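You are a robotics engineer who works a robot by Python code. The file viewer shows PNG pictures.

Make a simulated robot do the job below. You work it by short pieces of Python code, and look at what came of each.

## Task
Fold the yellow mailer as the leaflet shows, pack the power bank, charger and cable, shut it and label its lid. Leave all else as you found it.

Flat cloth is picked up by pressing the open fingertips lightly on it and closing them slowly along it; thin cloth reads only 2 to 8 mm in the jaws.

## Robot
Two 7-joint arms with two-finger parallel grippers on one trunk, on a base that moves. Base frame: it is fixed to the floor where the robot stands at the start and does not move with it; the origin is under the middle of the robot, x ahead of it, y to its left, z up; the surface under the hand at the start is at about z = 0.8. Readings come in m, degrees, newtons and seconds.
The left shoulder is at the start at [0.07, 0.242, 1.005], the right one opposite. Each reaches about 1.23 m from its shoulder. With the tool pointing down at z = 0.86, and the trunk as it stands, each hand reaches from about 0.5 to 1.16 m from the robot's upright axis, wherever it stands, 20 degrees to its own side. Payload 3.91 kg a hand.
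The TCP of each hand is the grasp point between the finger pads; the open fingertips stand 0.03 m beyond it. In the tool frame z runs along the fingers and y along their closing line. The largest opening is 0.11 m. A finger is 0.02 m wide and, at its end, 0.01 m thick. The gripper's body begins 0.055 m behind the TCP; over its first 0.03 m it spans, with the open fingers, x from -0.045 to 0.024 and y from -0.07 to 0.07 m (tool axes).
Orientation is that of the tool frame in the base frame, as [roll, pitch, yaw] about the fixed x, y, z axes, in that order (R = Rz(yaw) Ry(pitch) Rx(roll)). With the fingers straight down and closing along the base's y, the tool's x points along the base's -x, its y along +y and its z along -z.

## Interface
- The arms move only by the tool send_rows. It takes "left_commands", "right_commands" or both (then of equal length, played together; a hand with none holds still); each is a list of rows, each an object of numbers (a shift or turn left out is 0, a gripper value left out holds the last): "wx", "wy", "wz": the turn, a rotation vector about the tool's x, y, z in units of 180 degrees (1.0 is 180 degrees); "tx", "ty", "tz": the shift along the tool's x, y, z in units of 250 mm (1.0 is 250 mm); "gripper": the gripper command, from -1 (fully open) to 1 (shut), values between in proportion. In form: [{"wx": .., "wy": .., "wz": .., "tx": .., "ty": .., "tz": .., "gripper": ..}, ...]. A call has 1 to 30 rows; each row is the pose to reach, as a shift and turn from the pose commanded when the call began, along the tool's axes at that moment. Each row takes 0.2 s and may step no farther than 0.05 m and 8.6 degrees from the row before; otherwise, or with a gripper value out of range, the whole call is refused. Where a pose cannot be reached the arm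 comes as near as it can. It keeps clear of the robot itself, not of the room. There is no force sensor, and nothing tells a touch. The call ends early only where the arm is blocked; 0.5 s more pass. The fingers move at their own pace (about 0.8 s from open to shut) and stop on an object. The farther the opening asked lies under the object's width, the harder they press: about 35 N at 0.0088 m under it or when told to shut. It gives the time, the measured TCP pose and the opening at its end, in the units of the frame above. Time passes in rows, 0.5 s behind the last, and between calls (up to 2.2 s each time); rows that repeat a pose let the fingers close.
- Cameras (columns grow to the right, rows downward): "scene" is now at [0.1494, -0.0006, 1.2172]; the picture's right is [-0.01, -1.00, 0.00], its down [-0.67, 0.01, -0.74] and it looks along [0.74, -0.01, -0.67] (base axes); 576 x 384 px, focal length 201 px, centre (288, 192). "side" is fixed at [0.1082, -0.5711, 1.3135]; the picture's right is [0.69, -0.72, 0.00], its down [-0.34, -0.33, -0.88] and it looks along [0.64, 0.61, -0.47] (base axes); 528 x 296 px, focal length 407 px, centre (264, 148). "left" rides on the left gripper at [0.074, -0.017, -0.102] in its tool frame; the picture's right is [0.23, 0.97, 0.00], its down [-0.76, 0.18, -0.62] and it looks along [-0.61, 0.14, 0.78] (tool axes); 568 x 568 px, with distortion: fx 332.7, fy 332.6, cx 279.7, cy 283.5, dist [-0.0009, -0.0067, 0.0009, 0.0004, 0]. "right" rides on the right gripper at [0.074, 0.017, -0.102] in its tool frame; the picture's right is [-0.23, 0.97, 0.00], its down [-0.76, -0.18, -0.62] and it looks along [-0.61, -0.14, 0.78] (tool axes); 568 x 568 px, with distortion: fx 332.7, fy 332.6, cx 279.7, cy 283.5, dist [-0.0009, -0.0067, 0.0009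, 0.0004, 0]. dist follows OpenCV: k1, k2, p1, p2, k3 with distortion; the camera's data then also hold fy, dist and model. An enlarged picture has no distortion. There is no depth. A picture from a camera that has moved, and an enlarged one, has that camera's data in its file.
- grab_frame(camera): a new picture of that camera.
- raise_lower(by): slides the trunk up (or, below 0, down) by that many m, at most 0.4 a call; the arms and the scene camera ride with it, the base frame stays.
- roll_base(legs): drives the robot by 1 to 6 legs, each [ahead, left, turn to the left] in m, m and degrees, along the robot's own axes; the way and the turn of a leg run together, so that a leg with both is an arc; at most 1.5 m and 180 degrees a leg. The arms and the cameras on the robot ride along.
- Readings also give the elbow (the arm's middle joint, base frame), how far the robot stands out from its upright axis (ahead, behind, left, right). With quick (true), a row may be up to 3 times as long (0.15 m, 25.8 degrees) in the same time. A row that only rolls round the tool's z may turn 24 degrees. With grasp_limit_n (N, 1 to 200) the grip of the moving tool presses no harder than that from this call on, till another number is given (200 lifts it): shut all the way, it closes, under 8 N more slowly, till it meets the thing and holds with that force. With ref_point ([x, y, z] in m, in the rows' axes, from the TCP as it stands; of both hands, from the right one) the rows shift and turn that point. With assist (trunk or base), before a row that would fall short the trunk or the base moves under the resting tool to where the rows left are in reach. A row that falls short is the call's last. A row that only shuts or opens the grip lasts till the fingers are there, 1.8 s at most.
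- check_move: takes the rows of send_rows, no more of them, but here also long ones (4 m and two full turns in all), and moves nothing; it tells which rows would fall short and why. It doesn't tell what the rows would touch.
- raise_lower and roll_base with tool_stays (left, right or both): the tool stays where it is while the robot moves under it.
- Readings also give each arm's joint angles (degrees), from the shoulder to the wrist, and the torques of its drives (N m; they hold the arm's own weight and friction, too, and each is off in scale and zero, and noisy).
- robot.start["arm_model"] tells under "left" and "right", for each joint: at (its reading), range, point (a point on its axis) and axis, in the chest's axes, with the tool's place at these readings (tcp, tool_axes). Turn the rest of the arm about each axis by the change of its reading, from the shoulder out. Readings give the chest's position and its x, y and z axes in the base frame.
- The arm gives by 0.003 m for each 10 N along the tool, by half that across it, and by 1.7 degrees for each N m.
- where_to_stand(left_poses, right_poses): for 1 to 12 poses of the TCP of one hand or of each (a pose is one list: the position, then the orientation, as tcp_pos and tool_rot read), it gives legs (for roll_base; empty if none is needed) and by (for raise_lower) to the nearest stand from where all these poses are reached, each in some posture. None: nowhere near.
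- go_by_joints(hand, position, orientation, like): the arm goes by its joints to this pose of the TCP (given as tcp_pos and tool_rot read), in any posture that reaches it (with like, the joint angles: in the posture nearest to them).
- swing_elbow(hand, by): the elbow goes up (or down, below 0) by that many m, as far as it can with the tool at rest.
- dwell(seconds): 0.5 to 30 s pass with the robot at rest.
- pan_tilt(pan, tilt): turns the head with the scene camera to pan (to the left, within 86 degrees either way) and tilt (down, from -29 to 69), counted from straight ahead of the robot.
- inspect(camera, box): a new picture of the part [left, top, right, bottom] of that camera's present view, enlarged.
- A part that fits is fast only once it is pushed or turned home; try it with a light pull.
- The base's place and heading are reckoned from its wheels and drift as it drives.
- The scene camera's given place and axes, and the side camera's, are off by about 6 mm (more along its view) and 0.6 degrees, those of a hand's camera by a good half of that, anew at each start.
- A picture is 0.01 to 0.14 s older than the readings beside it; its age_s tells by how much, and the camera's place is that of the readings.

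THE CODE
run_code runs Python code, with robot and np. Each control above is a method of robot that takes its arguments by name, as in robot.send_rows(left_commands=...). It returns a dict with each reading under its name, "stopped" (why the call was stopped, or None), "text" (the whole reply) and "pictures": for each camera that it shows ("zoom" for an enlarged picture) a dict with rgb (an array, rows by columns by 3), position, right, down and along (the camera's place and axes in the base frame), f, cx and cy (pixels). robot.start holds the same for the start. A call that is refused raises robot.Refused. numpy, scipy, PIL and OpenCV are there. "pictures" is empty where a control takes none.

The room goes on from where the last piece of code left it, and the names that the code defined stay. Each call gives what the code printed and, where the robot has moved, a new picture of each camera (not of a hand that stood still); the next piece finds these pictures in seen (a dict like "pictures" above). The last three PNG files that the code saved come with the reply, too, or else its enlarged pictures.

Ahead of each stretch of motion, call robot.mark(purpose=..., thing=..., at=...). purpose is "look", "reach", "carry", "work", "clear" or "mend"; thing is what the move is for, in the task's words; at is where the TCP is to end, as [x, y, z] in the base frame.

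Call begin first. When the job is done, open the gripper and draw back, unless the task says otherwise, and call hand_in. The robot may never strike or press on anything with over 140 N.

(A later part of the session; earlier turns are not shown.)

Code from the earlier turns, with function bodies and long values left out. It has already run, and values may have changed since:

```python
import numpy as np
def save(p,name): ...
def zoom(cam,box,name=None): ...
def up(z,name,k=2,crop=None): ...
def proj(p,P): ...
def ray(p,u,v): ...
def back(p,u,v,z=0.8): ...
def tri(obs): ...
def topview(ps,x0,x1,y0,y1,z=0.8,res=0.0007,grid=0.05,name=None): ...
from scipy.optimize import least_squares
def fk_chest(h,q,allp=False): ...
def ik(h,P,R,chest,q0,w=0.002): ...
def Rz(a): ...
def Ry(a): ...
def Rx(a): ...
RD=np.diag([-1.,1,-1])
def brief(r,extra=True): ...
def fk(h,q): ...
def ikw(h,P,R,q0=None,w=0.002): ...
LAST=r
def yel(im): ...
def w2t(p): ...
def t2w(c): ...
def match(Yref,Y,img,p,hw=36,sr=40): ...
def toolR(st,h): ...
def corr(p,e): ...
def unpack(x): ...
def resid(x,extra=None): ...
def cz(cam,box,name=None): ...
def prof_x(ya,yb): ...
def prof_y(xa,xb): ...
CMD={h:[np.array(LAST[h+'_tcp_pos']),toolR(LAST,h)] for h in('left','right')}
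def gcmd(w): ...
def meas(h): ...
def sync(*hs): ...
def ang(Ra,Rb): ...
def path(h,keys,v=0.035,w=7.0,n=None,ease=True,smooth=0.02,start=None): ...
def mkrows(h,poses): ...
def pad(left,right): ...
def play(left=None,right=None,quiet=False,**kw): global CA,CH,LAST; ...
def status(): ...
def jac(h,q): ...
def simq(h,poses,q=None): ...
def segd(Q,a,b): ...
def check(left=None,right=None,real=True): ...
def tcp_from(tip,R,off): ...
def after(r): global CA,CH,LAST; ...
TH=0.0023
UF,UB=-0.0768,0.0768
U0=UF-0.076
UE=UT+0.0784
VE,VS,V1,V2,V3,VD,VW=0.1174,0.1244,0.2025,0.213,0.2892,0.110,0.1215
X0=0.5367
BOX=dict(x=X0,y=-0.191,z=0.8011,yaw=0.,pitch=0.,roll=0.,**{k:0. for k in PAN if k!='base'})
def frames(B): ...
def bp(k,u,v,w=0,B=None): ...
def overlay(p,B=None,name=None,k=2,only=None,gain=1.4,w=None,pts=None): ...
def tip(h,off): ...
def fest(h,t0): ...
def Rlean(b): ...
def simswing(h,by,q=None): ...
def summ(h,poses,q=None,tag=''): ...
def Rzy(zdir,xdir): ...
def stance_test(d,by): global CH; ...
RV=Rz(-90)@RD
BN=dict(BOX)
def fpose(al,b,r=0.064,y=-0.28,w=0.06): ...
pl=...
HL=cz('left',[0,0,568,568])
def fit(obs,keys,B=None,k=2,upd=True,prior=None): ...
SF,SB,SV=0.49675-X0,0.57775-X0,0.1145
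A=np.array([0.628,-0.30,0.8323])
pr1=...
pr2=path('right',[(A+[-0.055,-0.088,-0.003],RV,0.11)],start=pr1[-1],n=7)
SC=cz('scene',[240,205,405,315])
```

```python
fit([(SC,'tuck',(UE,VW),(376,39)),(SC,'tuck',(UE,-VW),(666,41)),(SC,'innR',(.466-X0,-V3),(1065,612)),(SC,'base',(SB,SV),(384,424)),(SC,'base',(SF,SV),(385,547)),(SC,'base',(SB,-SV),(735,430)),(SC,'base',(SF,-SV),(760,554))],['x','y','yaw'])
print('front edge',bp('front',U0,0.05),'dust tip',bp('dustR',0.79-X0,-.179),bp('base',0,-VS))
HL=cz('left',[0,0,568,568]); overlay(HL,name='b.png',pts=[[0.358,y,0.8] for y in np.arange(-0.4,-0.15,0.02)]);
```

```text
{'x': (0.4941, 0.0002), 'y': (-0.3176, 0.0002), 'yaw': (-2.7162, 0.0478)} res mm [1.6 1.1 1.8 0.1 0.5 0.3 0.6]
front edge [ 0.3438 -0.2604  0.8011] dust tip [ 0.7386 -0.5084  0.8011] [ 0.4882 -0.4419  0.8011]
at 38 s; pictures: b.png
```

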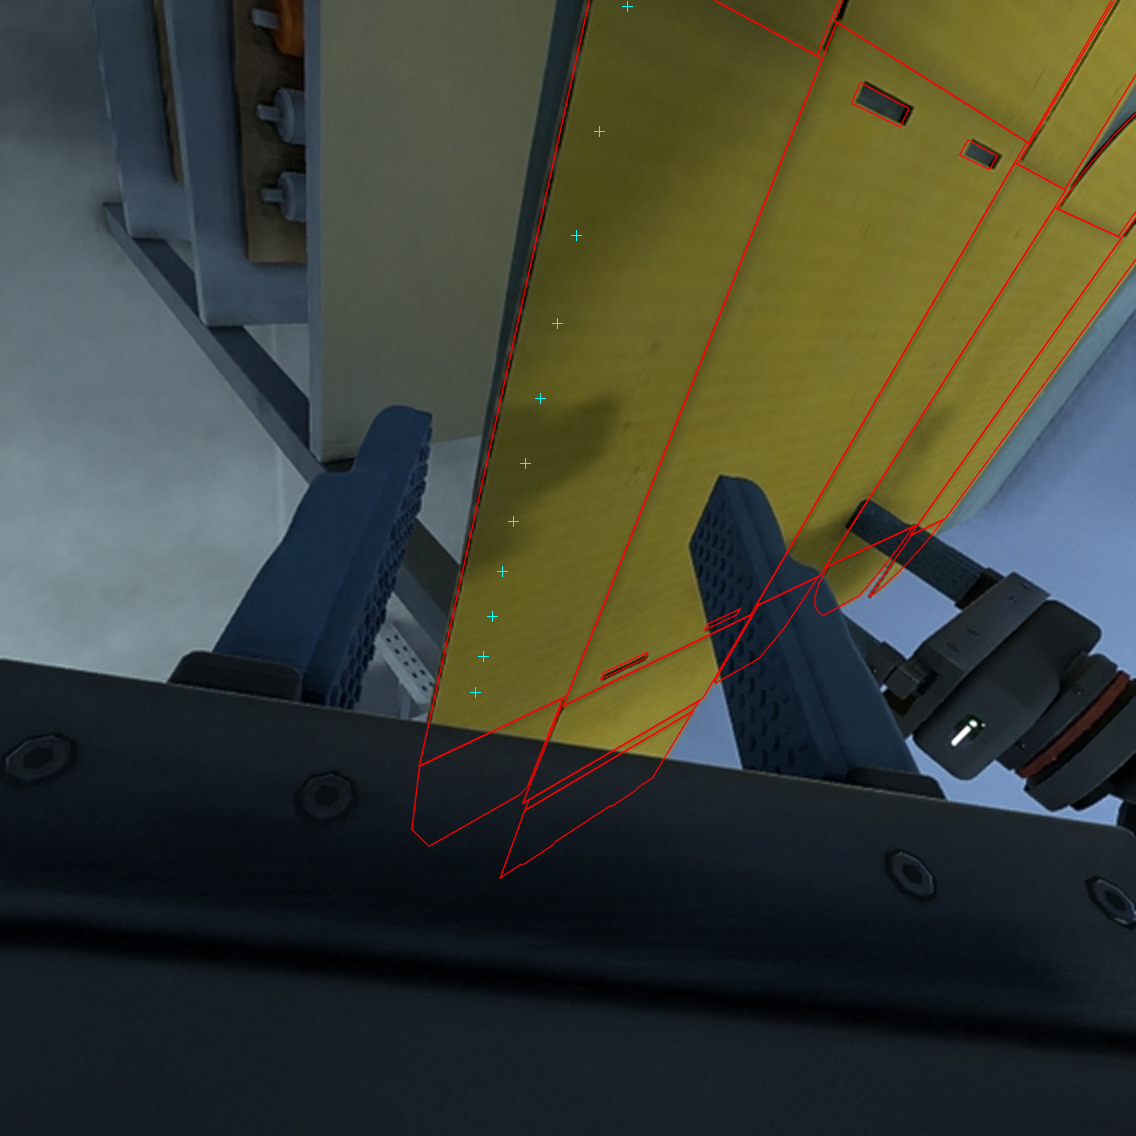

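```python
sync('left')
def BP(u,v,w,B=None): return bp('base',u,v,w,B)
def BR(R,B=None): return Rz((B or BOX)['yaw'])@R
def fpose(al,b,r=0.066,v=0.005,w=0.04):
    R=BR(Rlean(b)); return (tcp_from(BP(UF-r*np.cos(np.radians(al)),v,r*np.sin(np.radians(al))),R,[0,-w/2,0.03]),R,w)
k0=fpose(-8,40,r=0.088); k1=fpose(-15,40,r=0.069)
pl=path('left',[k0,k1],v=0.018,smooth=0.003)
als=[-8,4,18,32,46,60,73,86,97,105,110,110,102,88,72,60]
bs=[40,40,39,37,35,33,31,29,27,26,25,25,25,25,25,25]
pl+=[fpose(a,b,r=0.066 if a<30 else 0.064) for a,b in zip(als,bs)]
summ('left',pl)
pr=[(CMD['right'][0]+[0,0,-0.002],RV,0.11)]
robot.mark(purpose='work',thing='front wall of the mailer',at=[float(a) for a in pl[-1][0]])
r=play(pl,pr)
BOX['front']=80
SC=cz('scene',[255,235,395,328]); overlay(SC,name='a.png');
HL=cz('left',[0,0,568,568]); overlay(HL,name='b.png');
```

```text
left 21 end [  68.   10. -119.  113.   32.  -82.   28.] margin [100.  28.  18.  29. 130.  19. 132.] err 0.0 elb [0.48 0.13 1.25] leaf 0.115 maxstep 3.0
left P [ 0.3915 -0.3068  0.8923] err mm [0.4 0.9 0.1] rot err [-0.1 -0.3  0.1] w 0.041 q [68.0, 9.8, -119.4, 114.2, 31.1, -82.9, 28.7] elb [0.4839, 0.1365, 1.2443]
right P [ 0.574  -0.3882  0.8336] err mm [ 1.  -0.2  6.3] rot err [ 0.2 -0.  -0.4] w 0.109 q [41.4, 44.4, -74.3, 100.4, -127.2, 76.7, -34.2] elb [0.2686, -0.7669, 1.1625]
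t 42.5 chest [-0.0709, -0.1737, 1.4632]
at 43 s; pictures: scene, left, side, a.png, b.png
```

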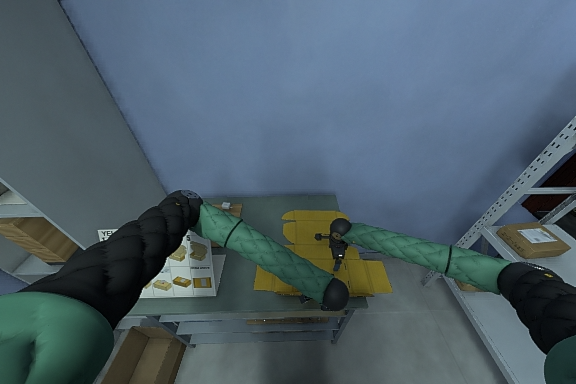

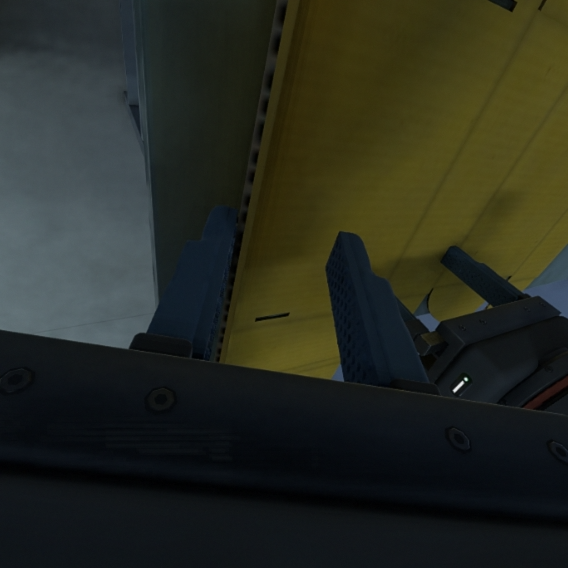

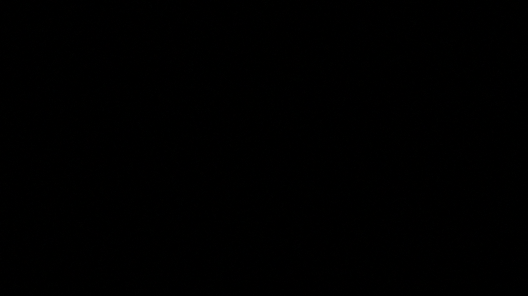

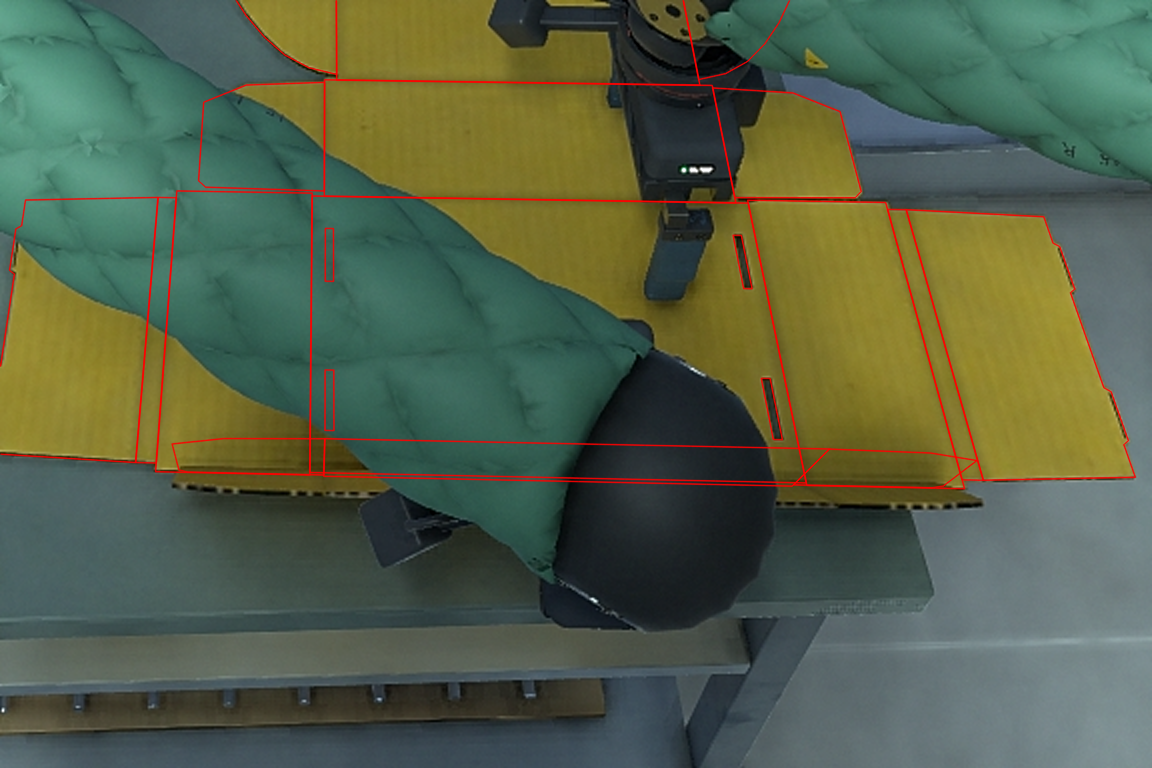

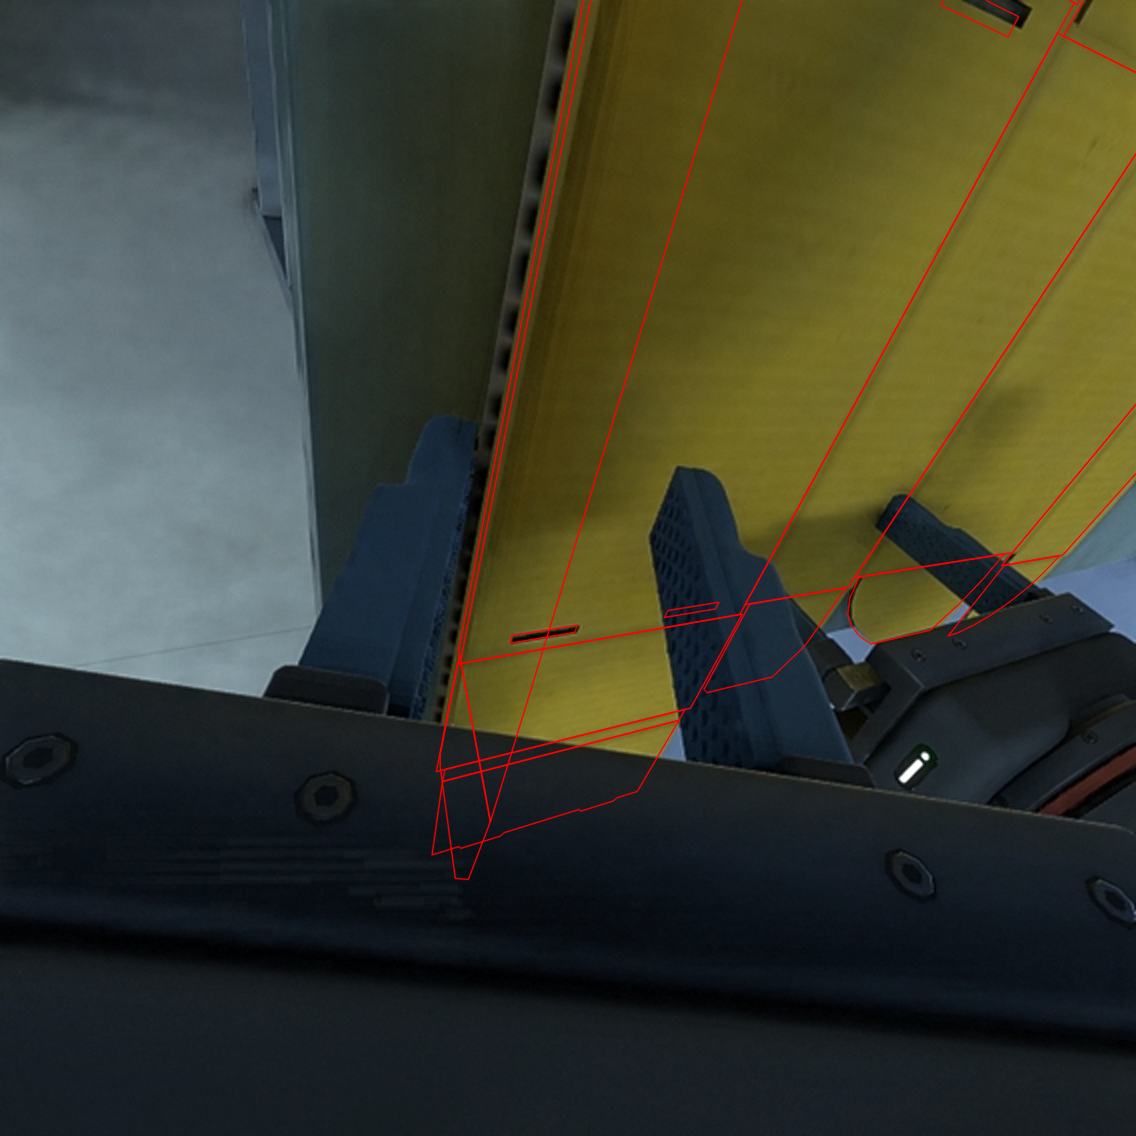

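```python
fit([(HL,'front',(U0,0.07,0),(545,80))],['front'],upd=False)
for a in (58,60,62,64):
    B=dict(BOX,front=a); Q=np.array([bp('front',U0,v,0,B) for v in np.linspace(-0.1,0.11,50)]); uv=proj(HL,Q)*2
    print(a,[round(np.interp(yy,uv[::-1,1],uv[::-1,0]),1) for yy in (100,300,600)])
Z=cz('left',[170,190,300,370],'a.png')
w=LAST['left_gripper_width']; t=tip('left',[0,-w/2,.03]); d=Rz(BOX['yaw']).T@(t-BP(UF,0,0)); print(d,np.degrees(np.arctan2(d[2],-d[0])))
```

```text
{'front': (60.3814, 0.3721)} res mm [8.3]
58 [np.float64(512.2), np.float64(481.9), np.float64(436.5)]
60 [np.float64(531.3), np.float64(498.0), np.float64(448.1)]
62 [np.float64(550.5), np.float64(514.2), np.float64(459.9)]
64 [np.float64(569.8), np.float64(530.5), np.float64(471.7)]
[-0.0319  0.0059  0.0553] 60.05352733557467
at 43 s; pictures: a.png
```

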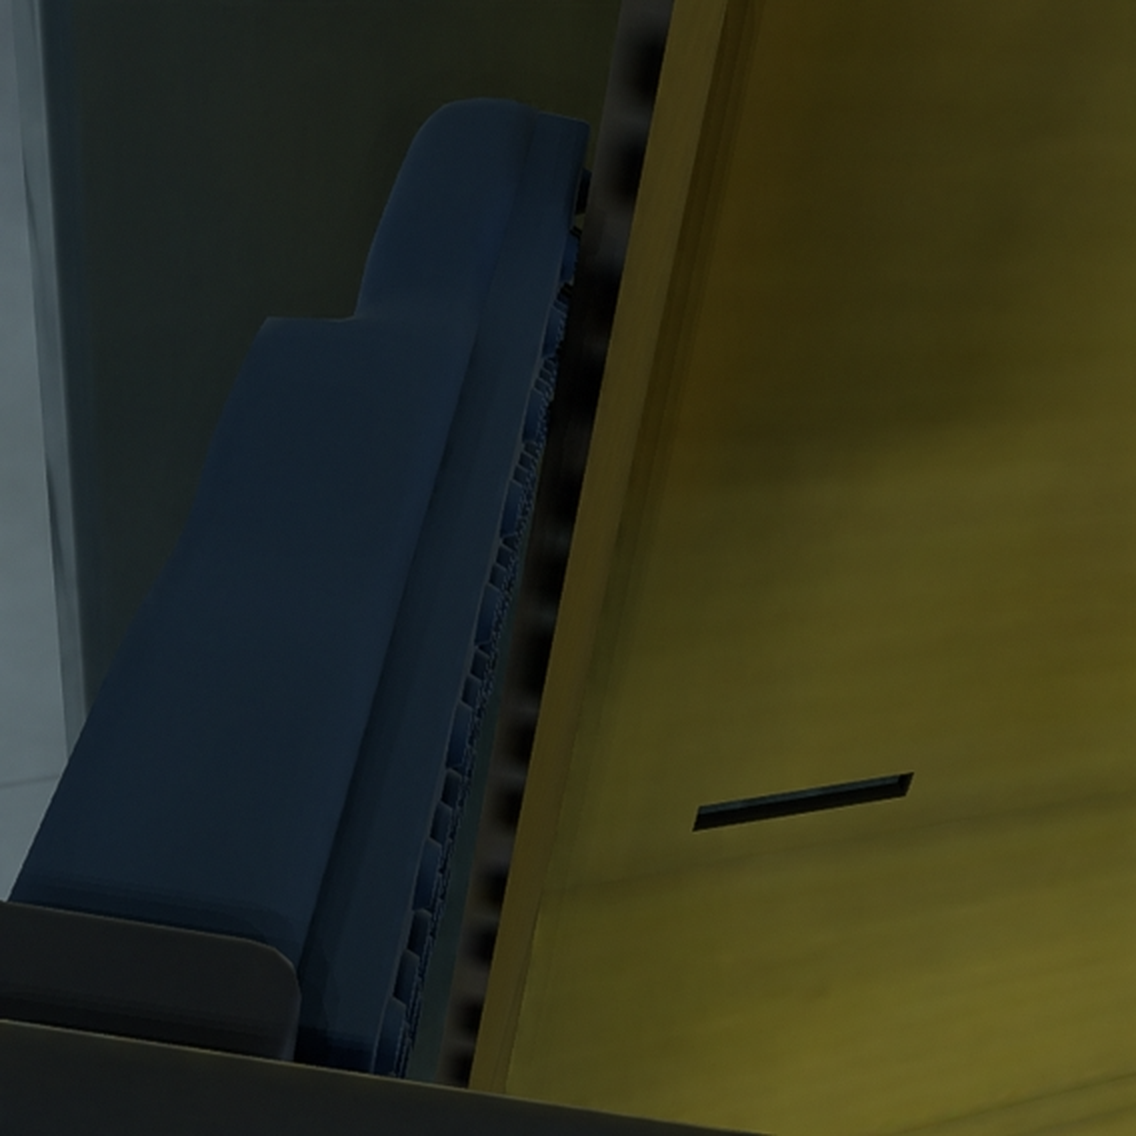

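```python
pl=[fpose(a,b,r=0.064) for a,b in ((52,26),(40,28),(30,30),(25,31))]
robot.mark(purpose='look',thing='front wall of the mailer',at=[float(a) for a in pl[-1][0]])
r=play(pl)
HL=cz('left',[0,0,568,568]); overlay(HL,dict(BOX,front=45),name='b.png');
for a in range(25,65,5):
    B=dict(BOX,front=a); Q=np.array([bp('front',U0,v,0,B) for v in np.linspace(-0.1,0.11,50)]); uv=proj(HL,Q)*2
    print(a,[round(np.interp(yy,uv[::-1,1],uv[::-1,0]),1) for yy in (100,300,600)])
```

```text
left P [ 0.3624 -0.3047  0.8649] err mm [1.1 1.6 0.7] rot err [-0.2 -0.4  0. ] w 0.0407 q [65.1, 7.7, -123.5, 114.0, 22.4, -87.1, 33.8] elb [0.4679, 0.1152, 1.2187]
right P [ 0.574  -0.3882  0.8336] err mm [ 1.  -0.2  6.3] rot err [ 0.2 -0.  -0.4] w 0.109 q [41.5, 44.4, -74.3, 100.4, -127.2, 76.7, -34.2] elb [0.2672, -0.7645, 1.1617]
t 43.8 chest [-0.0711, -0.1738, 1.4631]
25 [np.float64(490.7), np.float64(463.7), np.float64(423.2)]
30 [np.float64(531.0), np.float64(497.7), np.float64(447.8)]
35 [np.float64(576.0), np.float64(535.7), np.float64(475.2)]
40 [np.float64(625.0), np.float64(577.1), np.float64(505.2)]
45 [np.float64(677.2), np.float64(621.1), np.float64(537.0)]
50 [np.float64(731.5), np.float64(666.9), np.float64(570.1)]
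55 [np.float64(786.6), np.float64(713.5), np.float64(603.8)]
60 [np.float64(841.2), np.float64(759.6), np.float64(637.1)]
at 44 s; pictures: scene, left, side, b.png
```

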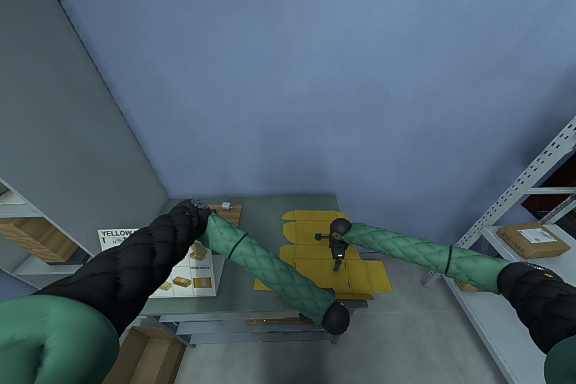

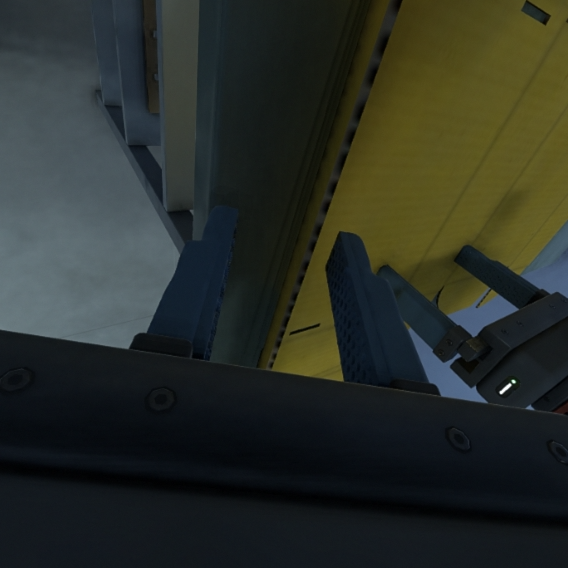

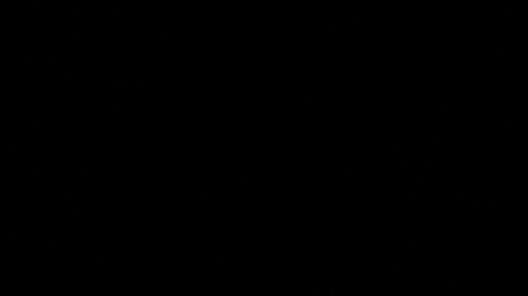

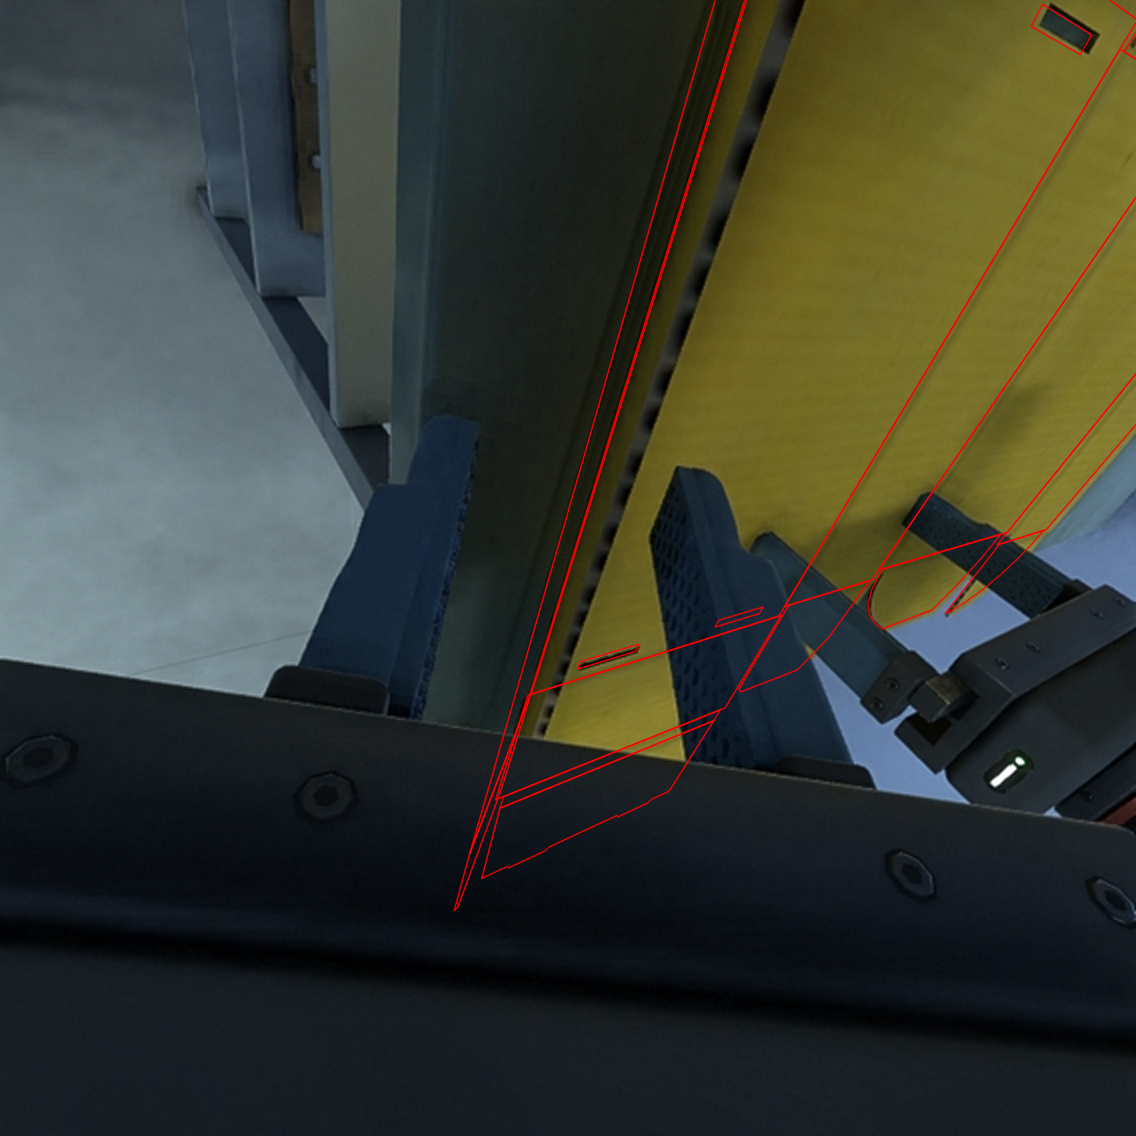

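```python
seq=[(38,30,.015),(52,28,.03),(68,27,.04),(86,26,.04),(104,25,.04),(120,24,.04),(134,23,.04),(144,22,.04),(149,21,.04),(149,21,.04),(149,21,.04),(140,21,.04),(122,22,.04),(102,23,.04),(84,24,.04),(70,25,.04),(63,25,.04)]
pl=[fpose(a,b,r=0.064,v=v) for a,b,v in seq]
summ('left',pl)
robot.mark(purpose='work',thing='front wall of the mailer',at=[float(a) for a in pl[-1][0]])
r=play(pl)
HL=cz('left',[0,0,568,568]); overlay(HL,dict(BOX,front=90),name='b.png');
for a in range(60,105,5):
    B=dict(BOX,front=a); Q=np.array([bp('front',U0,v,0,B) for v in np.linspace(-0.1,0.11,50)]); uv=proj(HL,Q)*2
    print(a,[round(np.interp(yy,uv[::-1,1],uv[::-1,0]),1) for yy in (300,500,700)])
```

```text
left 17 end [  69.   13. -121.  116.   31.  -81.   28.] margin [ 99.  32.  24.  28. 126.  30. 140.] err 0.0 elb [0.48 0.16 1.26] leaf 0.135 maxstep 3.0
left P [ 0.3975 -0.2722  0.8931] err mm [ 1.8  0.7 -0.7] rot err [-0.2 -0.1 -0.1] w 0.0407 q [69.2, 13.3, -120.8, 116.6, 30.0, -81.4, 28.7] elb [0.4812, 0.1648, 1.2547]
right P [ 0.574  -0.3882  0.8336] err mm [ 1.  -0.2  6.3] rot err [ 0.2 -0.  -0.4] w 0.1091 q [41.4, 44.4, -74.3, 100.3, -127.2, 76.6, -34.2] elb [0.2691, -0.7676, 1.1641]
t 47.6 chest [-0.0704, -0.1723, 1.4652]
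60 [np.float64(470.8), np.float64(442.4), np.float64(414.1)]
65 [np.float64(511.5), np.float64(475.7), np.float64(439.9)]
70 [np.float64(552.4), np.float64(509.0), np.float64(465.6)]
75 [np.float64(592.3), np.float64(541.6), np.float64(490.8)]
80 [np.float64(630.5), np.float64(572.7), np.float64(514.9)]
85 [np.float64(666.2), np.float64(601.8), np.float64(537.4)]
90 [np.float64(698.7), np.float64(628.3), np.float64(557.9)]
95 [np.float64(727.6), np.float64(651.8), np.float64(576.1)]
100 [np.float64(752.5), np.float64(672.2), np.float64(591.8)]
at 48 s; pictures: scene, left, side, b.png
```

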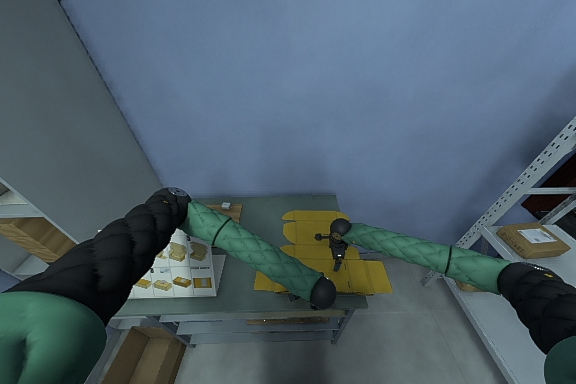

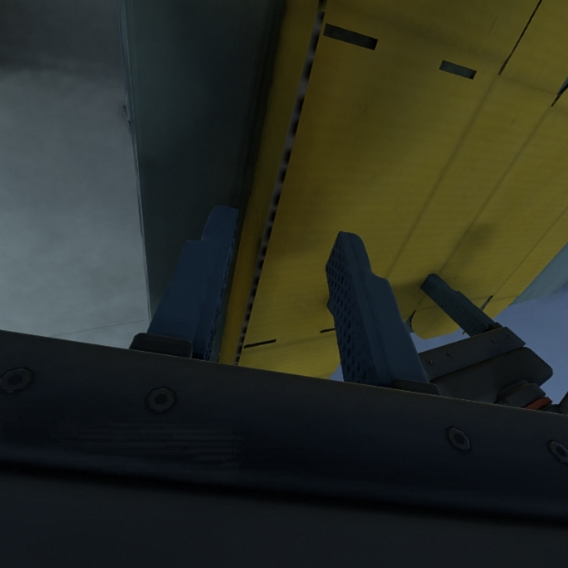

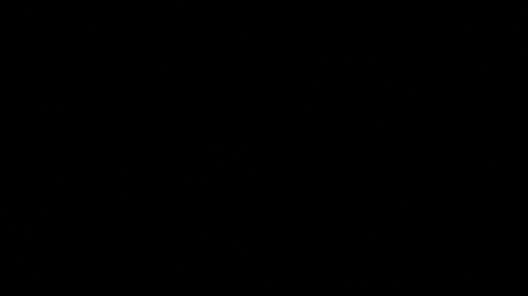

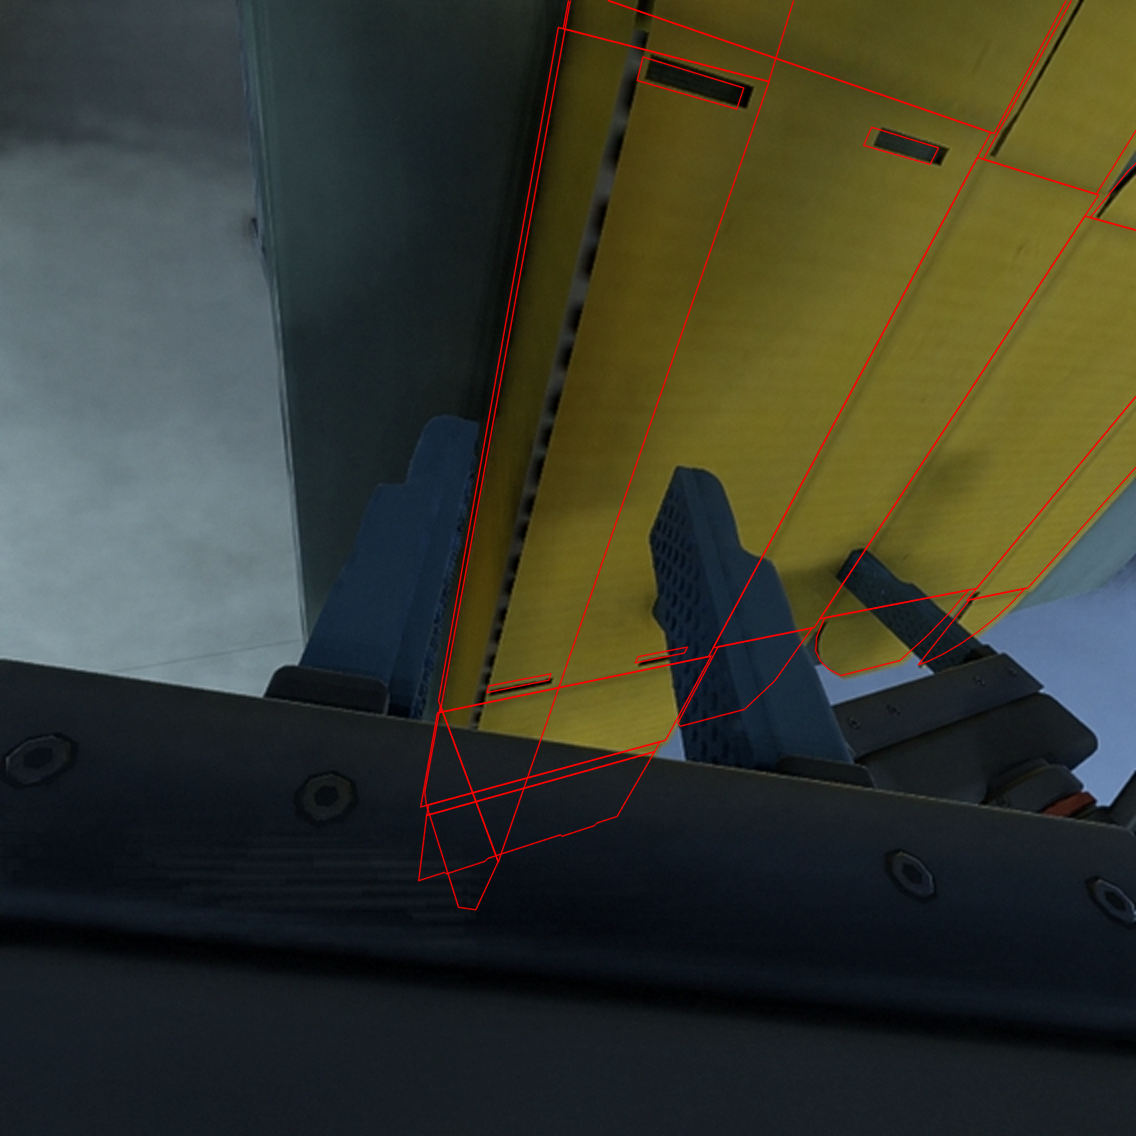

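```python
seq=[(72,25),(88,25),(106,24),(124,23),(141,22),(154,21),(163,20),(167,20)]
pl=[fpose(a,b,r=0.064,v=0.04) for a,b in seq]
T0={h:np.array(LAST[h+'_joint torques']) for h in CMD}
robot.mark(purpose='work',thing='front wall of the mailer',at=[float(a) for a in pl[-1][0]])
r=play(pl)
for h in CMD: print(fest(h,T0[h]))
HL=cz('left',[0,0,568,568]); overlay(HL,dict(BOX,front=168),name='b.png');
```

```text
left P [ 0.4893 -0.276   0.8581] err mm [-0.8  1.4  7.6] rot err [0.  0.8 0. ] w 0.0412 q [70.8, 13.7, -118.9, 104.6, 40.3, -69.5, 17.9] elb [0.4875, 0.1708, 1.2713]
right P [ 0.5737 -0.3882  0.8336] err mm [ 0.7 -0.2  6.3] rot err [ 0.3 -0.  -0.2] w 0.1088 q [41.5, 44.4, -74.2, 100.2, -127.0, 76.7, -34.5] elb [0.2706, -0.7647, 1.1622]
t 49.6 chest [-0.0735, -0.1722, 1.4619]
(array([-15.6464,   7.0608,  18.9737]), array([  0.84,   1.81,  -2.65, -10.77,  -1.2 ,   0.66,   0.16]))
(array([-3.5265, -0.4527,  2.3184]), array([ 0.3 , -0.4 ,  1.39, -1.34, -0.6 , -0.07,  0.09]))
at 50 s; pictures: scene, left, side, b.png
```

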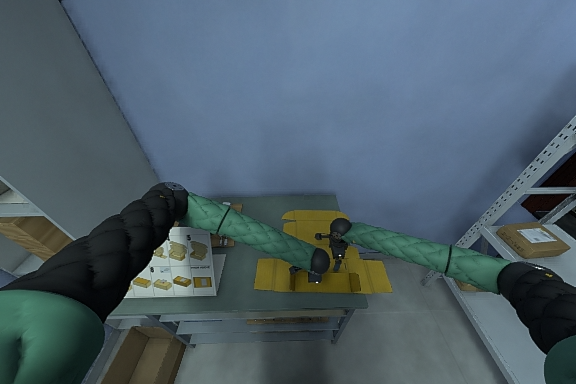

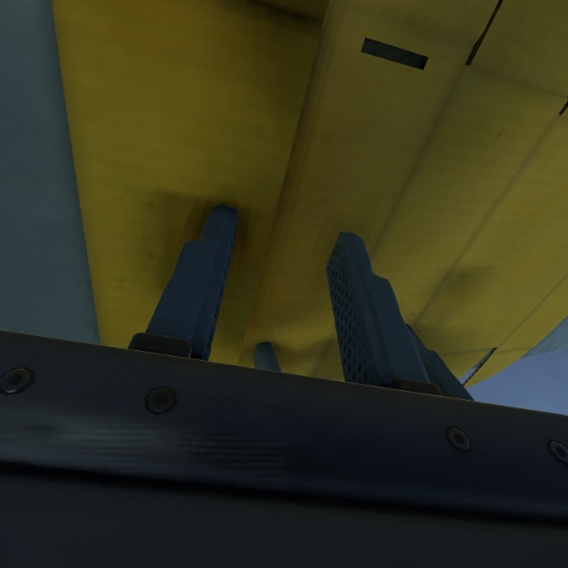

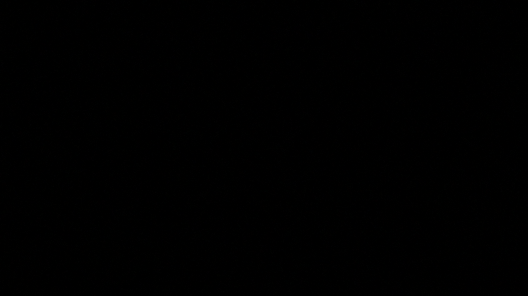

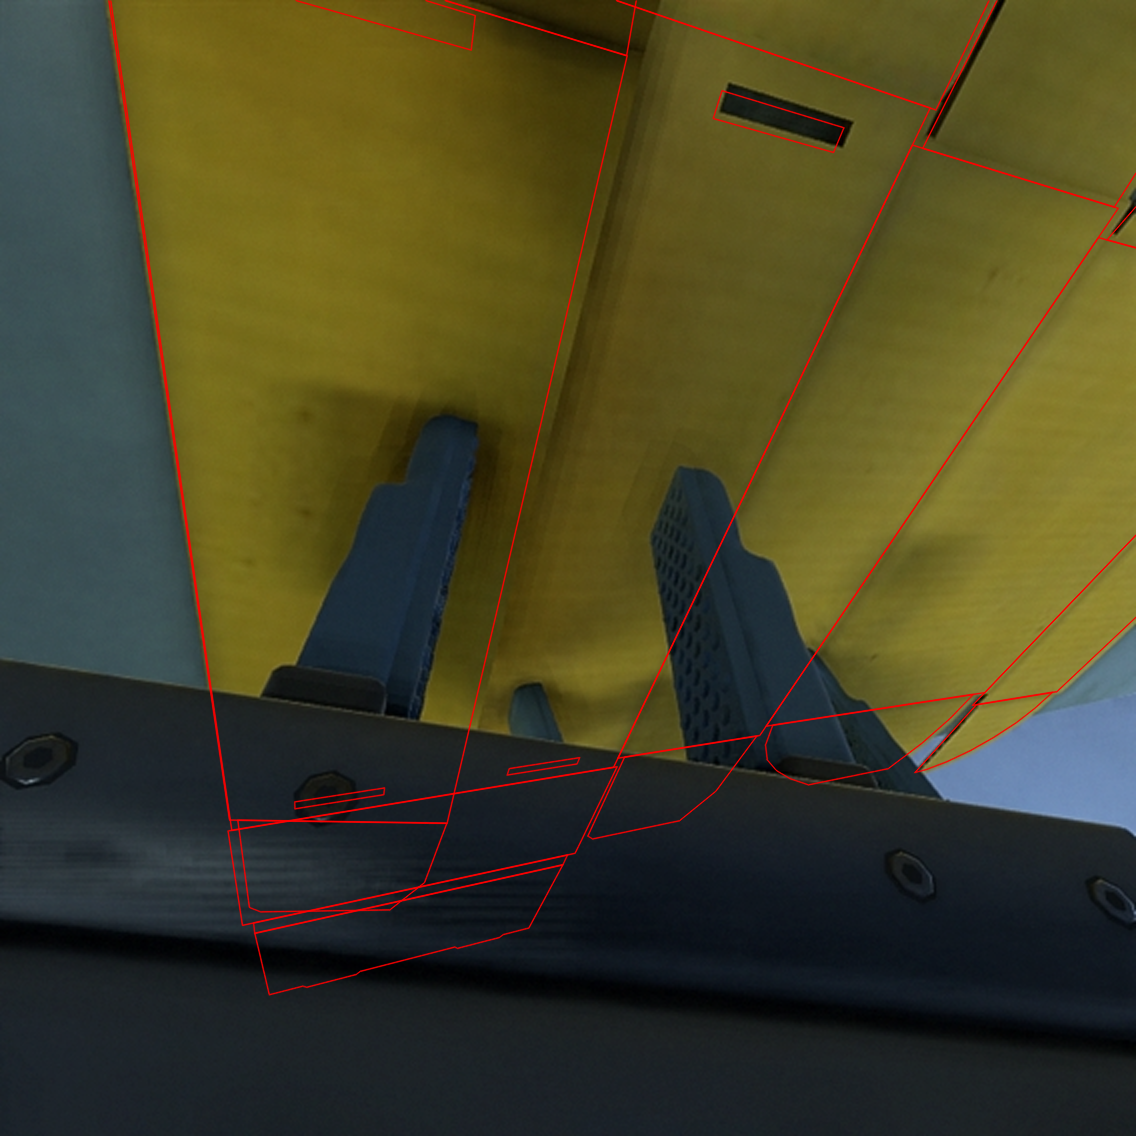

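```python
w=LAST['left_gripper_width']; t=tip('left',[0,-w/2,.03]); d=Rz(BOX['yaw']).T@(t-BP(UF,0,0)); print(d,np.degrees(np.arctan2(d[2],-d[0])))
SC=cz('scene',[255,235,395,328]); overlay(SC,dict(BOX,front=160),name='a.png');
pl=[fpose(a,b,r=0.064,v=0.04) for a,b in [(158,20),(145,21),(135,22)]]
robot.mark(purpose='clear',thing='front wall of the mailer',at=[float(a) for a in pl[-1][0]])
r=play(pl)
for h in CMD: print(fest(h,T0[h]))
HL=cz('left',[0,0,568,568]); overlay(HL,dict(BOX,front=136),name='b.png');
```

```text
[0.0605 0.0413 0.0219] 160.10160613026628
left P [ 0.476  -0.2747  0.8811] err mm [ 4.3  1.8 -0.6] rot err [-0.  -0.2  0.1] w 0.0407 q [71.4, 14.2, -118.6, 109.0, 36.9, -73.4, 21.2] elb [0.4877, 0.1731, 1.2817]
right P [ 0.5737 -0.3882  0.8336] err mm [ 0.7 -0.2  6.3] rot err [ 0.3 -0.  -0.2] w 0.1088 q [41.5, 44.5, -74.3, 100.5, -127.1, 76.7, -34.2] elb [0.2666, -0.7698, 1.1627]
t 50.8 chest [-0.0703, -0.1719, 1.4622]
(array([-4.8748,  2.7448,  2.1911]), array([ 2.93, -0.98, -0.1 , -2.83, -0.1 , -0.22,  0.01]))
(array([-1.2402,  0.631 , -2.6862]), array([ 2.48,  0.49,  1.5 ,  0.19, -0.23,  0.  ,  0.44]))
at 51 s; pictures: scene, left, side, a.png, b.png
```

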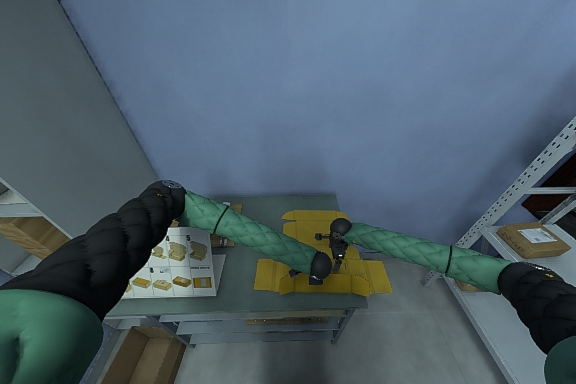

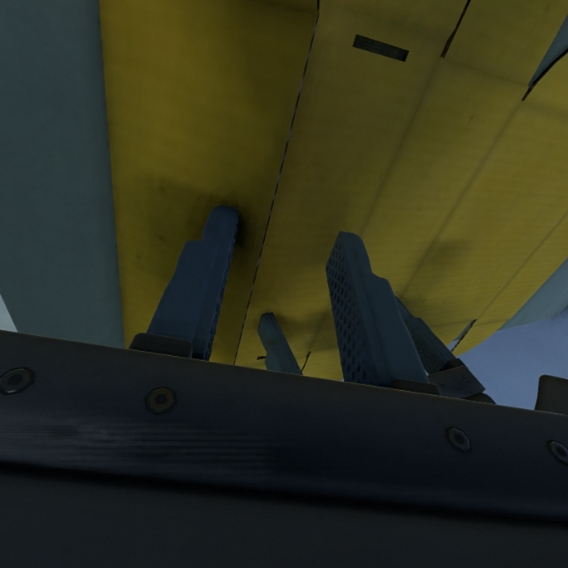

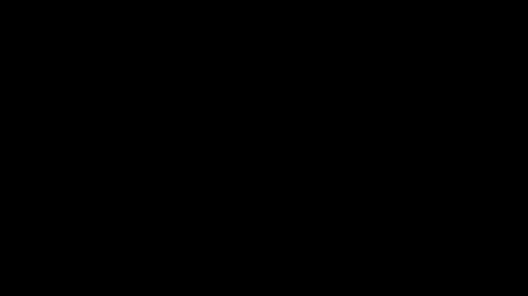

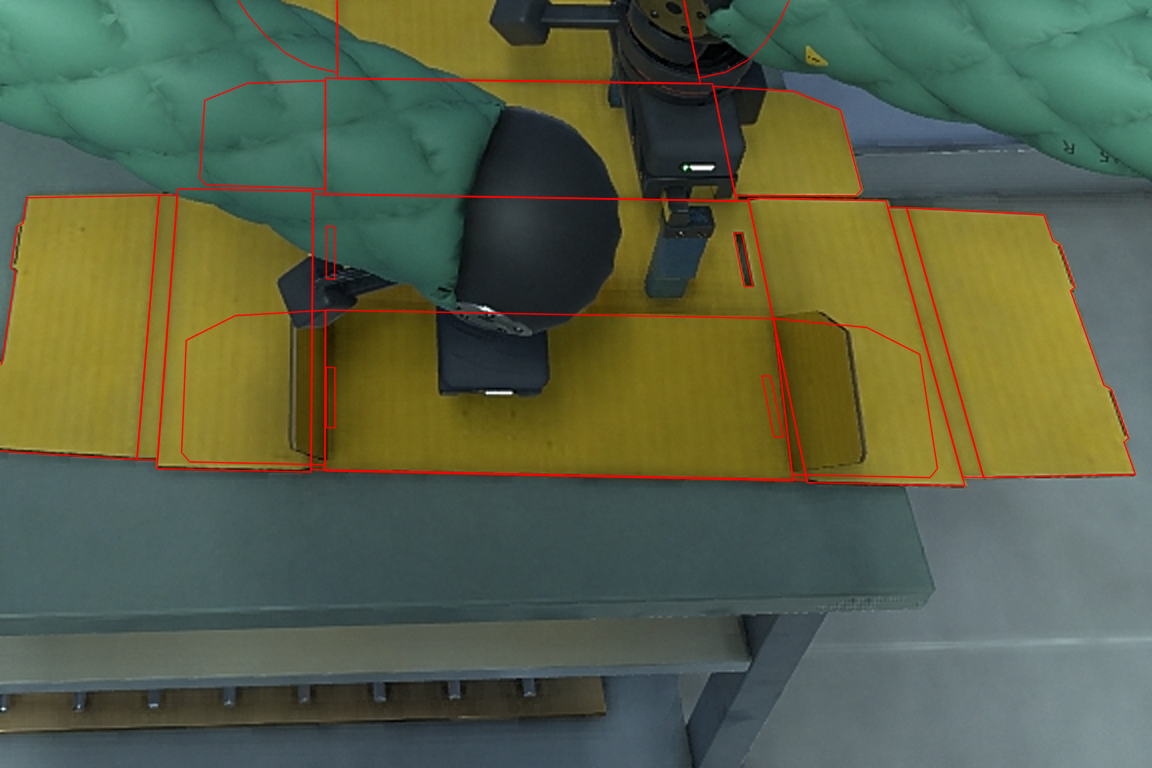

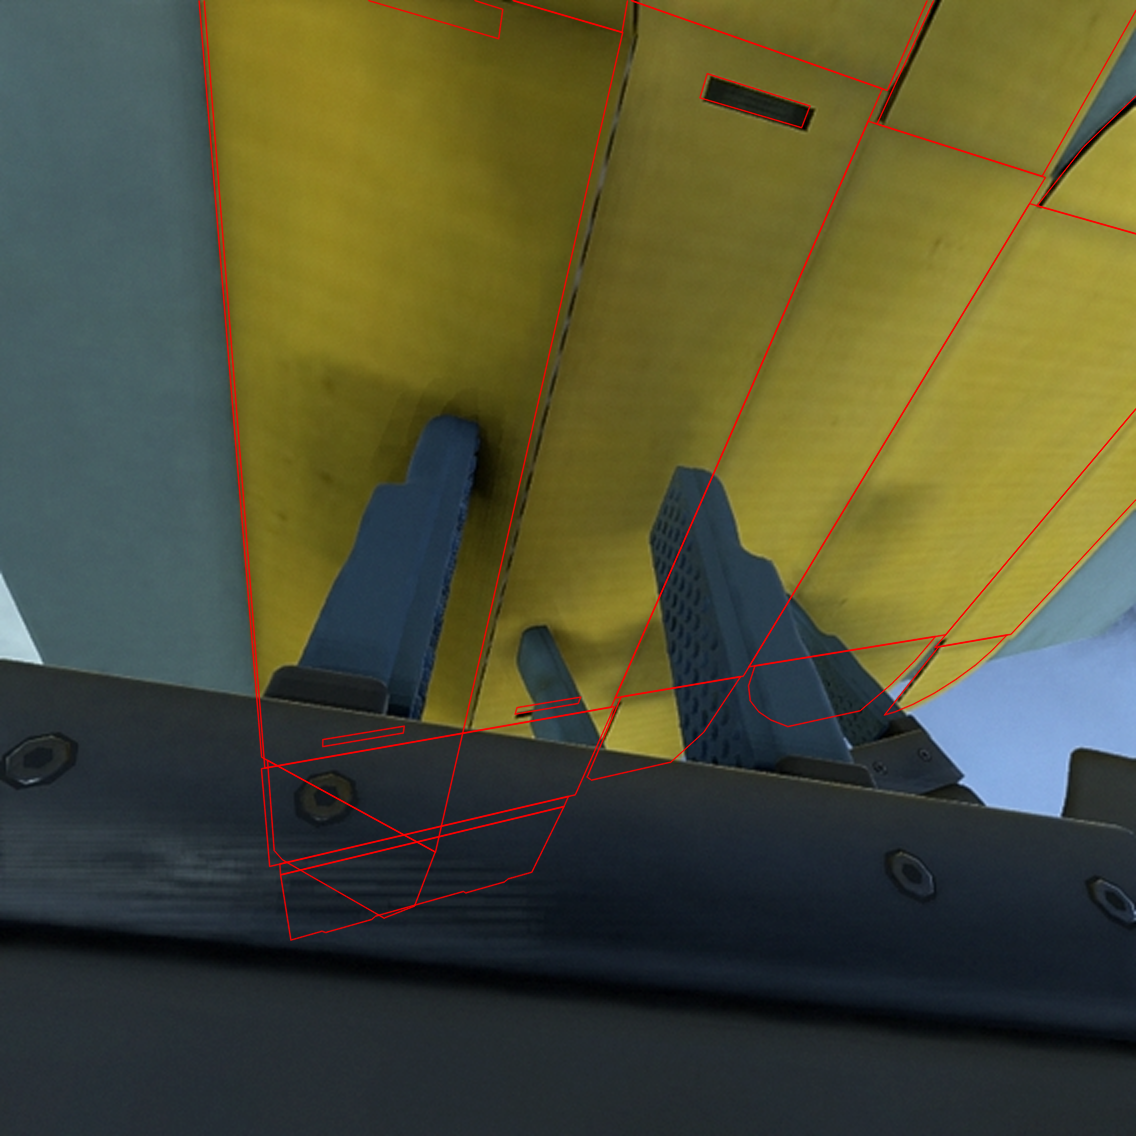

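```python
def relpose(pan,uvw,Rl,B):
    R,t=frames(B)[pan]; return R@np.array(uvw)+t,R@Rl
def dustpose(back,lid,cam=1,inpl=0,u=0.235,vt=-0.160,dz=0,out=0,B=None,dust=0):
    Rl=Rz(inpl)@Rzy([0,1,0],[cam,0,0]); B=dict(B or BOX,back=back,lid=lid,dustR=dust)
    P,R=relpose('dustR',[u,vt-out,0],Rl,B); return P-R[:,2]*0.03+[0,0,dz],R
for by in (0,0.2):
  q0=simswing('right',by) if by else None
  for inpl in (0,-20):
    P,R=dustpose(0,0,1,inpl,out=0.05)
    mid=Rx(45)@Rz(-60)@RD
    a=path('right',[(CMD['right'][0]+[0,-0.01,0.06],None,None),([0.66,-0.56,0.90],mid,0.05),(P,R,0.04),(*dustpose(0,0,1,inpl),0.04)])
    q=summ('right',a,q0,'by %.1f inpl %d approach'%(by,inpl))
    b=[(*dustpose(t,-max(0,min(12,t-90)),1,inpl),0) for t in np.arange(7,149,7)]
    qs=simq('right',b,q); print('   ',[ (int(7*(i+1)),np.round(x[0][4:]).astype(int).tolist(),round(x[1],3)) for i,x in enumerate(qs) if i%4==0])
```

```text
by 0.0 inpl 0 approach right 31 end [ 39.  30. -57.  32. -27.  90. -34.] margin [102.  53.  73.  24.  38.  18.  57.] err 0.0 elb [ 0.31 -0.66  1.1 ] leaf 0.447 maxstep 12.0
    [(7, [-27, 87, -39], np.float64(0.0)), (35, [-28, 79, -59], np.float64(0.0)), (63, [-30, 73, -82], np.float64(0.0)), (91, [-32, 69, -108], np.float64(0.0)), (119, [-34, 68, -126], np.float64(0.0)), (147, [-39, 70, -156], np.float64(0.0))]
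by 0.0 inpl -20 approach right 32 end [ 29.  38. -53.  53. -16.  64. -36.] margin [95. 61. 73. 41. 38. 36. 57.] err 0.0 elb [ 0.22 -0.72  1.08] leaf 0.447 maxstep 12.0
    [(7, [-16, 64, -42], np.float64(0.0)), (35, [-16, 69, -65], np.float64(0.0)), (63, [-18, 75, -89], np.float64(0.0)), (91, [-22, 82, -112], np.float64(0.0)), (119, [-26, 87, -128], np.float64(0.0)), (147, [-37, 95, -156], np.float64(0.0))]
by 0.2 inpl 0 approach right 31 end [ 49.  32. -97.  32.   8.  88. -44.] margin [87. 55. 21. 24. 54. 20. 46.] err 0.0 elb [ 0.35 -0.67  1.15] leaf 0.447 maxstep 17.0
    [(7, [7, 85, -51], np.float64(0.0)), (35, [3, 75, -76], np.float64(0.0)), (63, [-1, 68, -101], np.float64(0.0)), (91, [-3, 63, -129], np.float64(0.0)), (119, [-4, 61, -149], np.float64(0.0)), (147, [-28, 66, -164], np.float64(0.0))]
by 0.2 inpl -20 approach right 32 end [ 46.  42. -93.  53.  20.  64. -52.] margin [87. 62. 21. 41. 54. 40. 45.] err 0.0 elb [ 0.29 -0.75  1.16] leaf 0.447 maxstep 18.0
    [(7, [20, 65, -59], np.float64(0.0)), (35, [18, 69, -84], np.float64(0.0)), (63, [14, 74, -109], np.float64(0.0)), (91, [7, 79, -134], np.float64(0.0)), (119, [2, 82, -151], np.float64(0.0)), (147, [-18, 87, -171], np.float64(0.0))]
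at 51 s; pictures: none, as the robot has not moved
```

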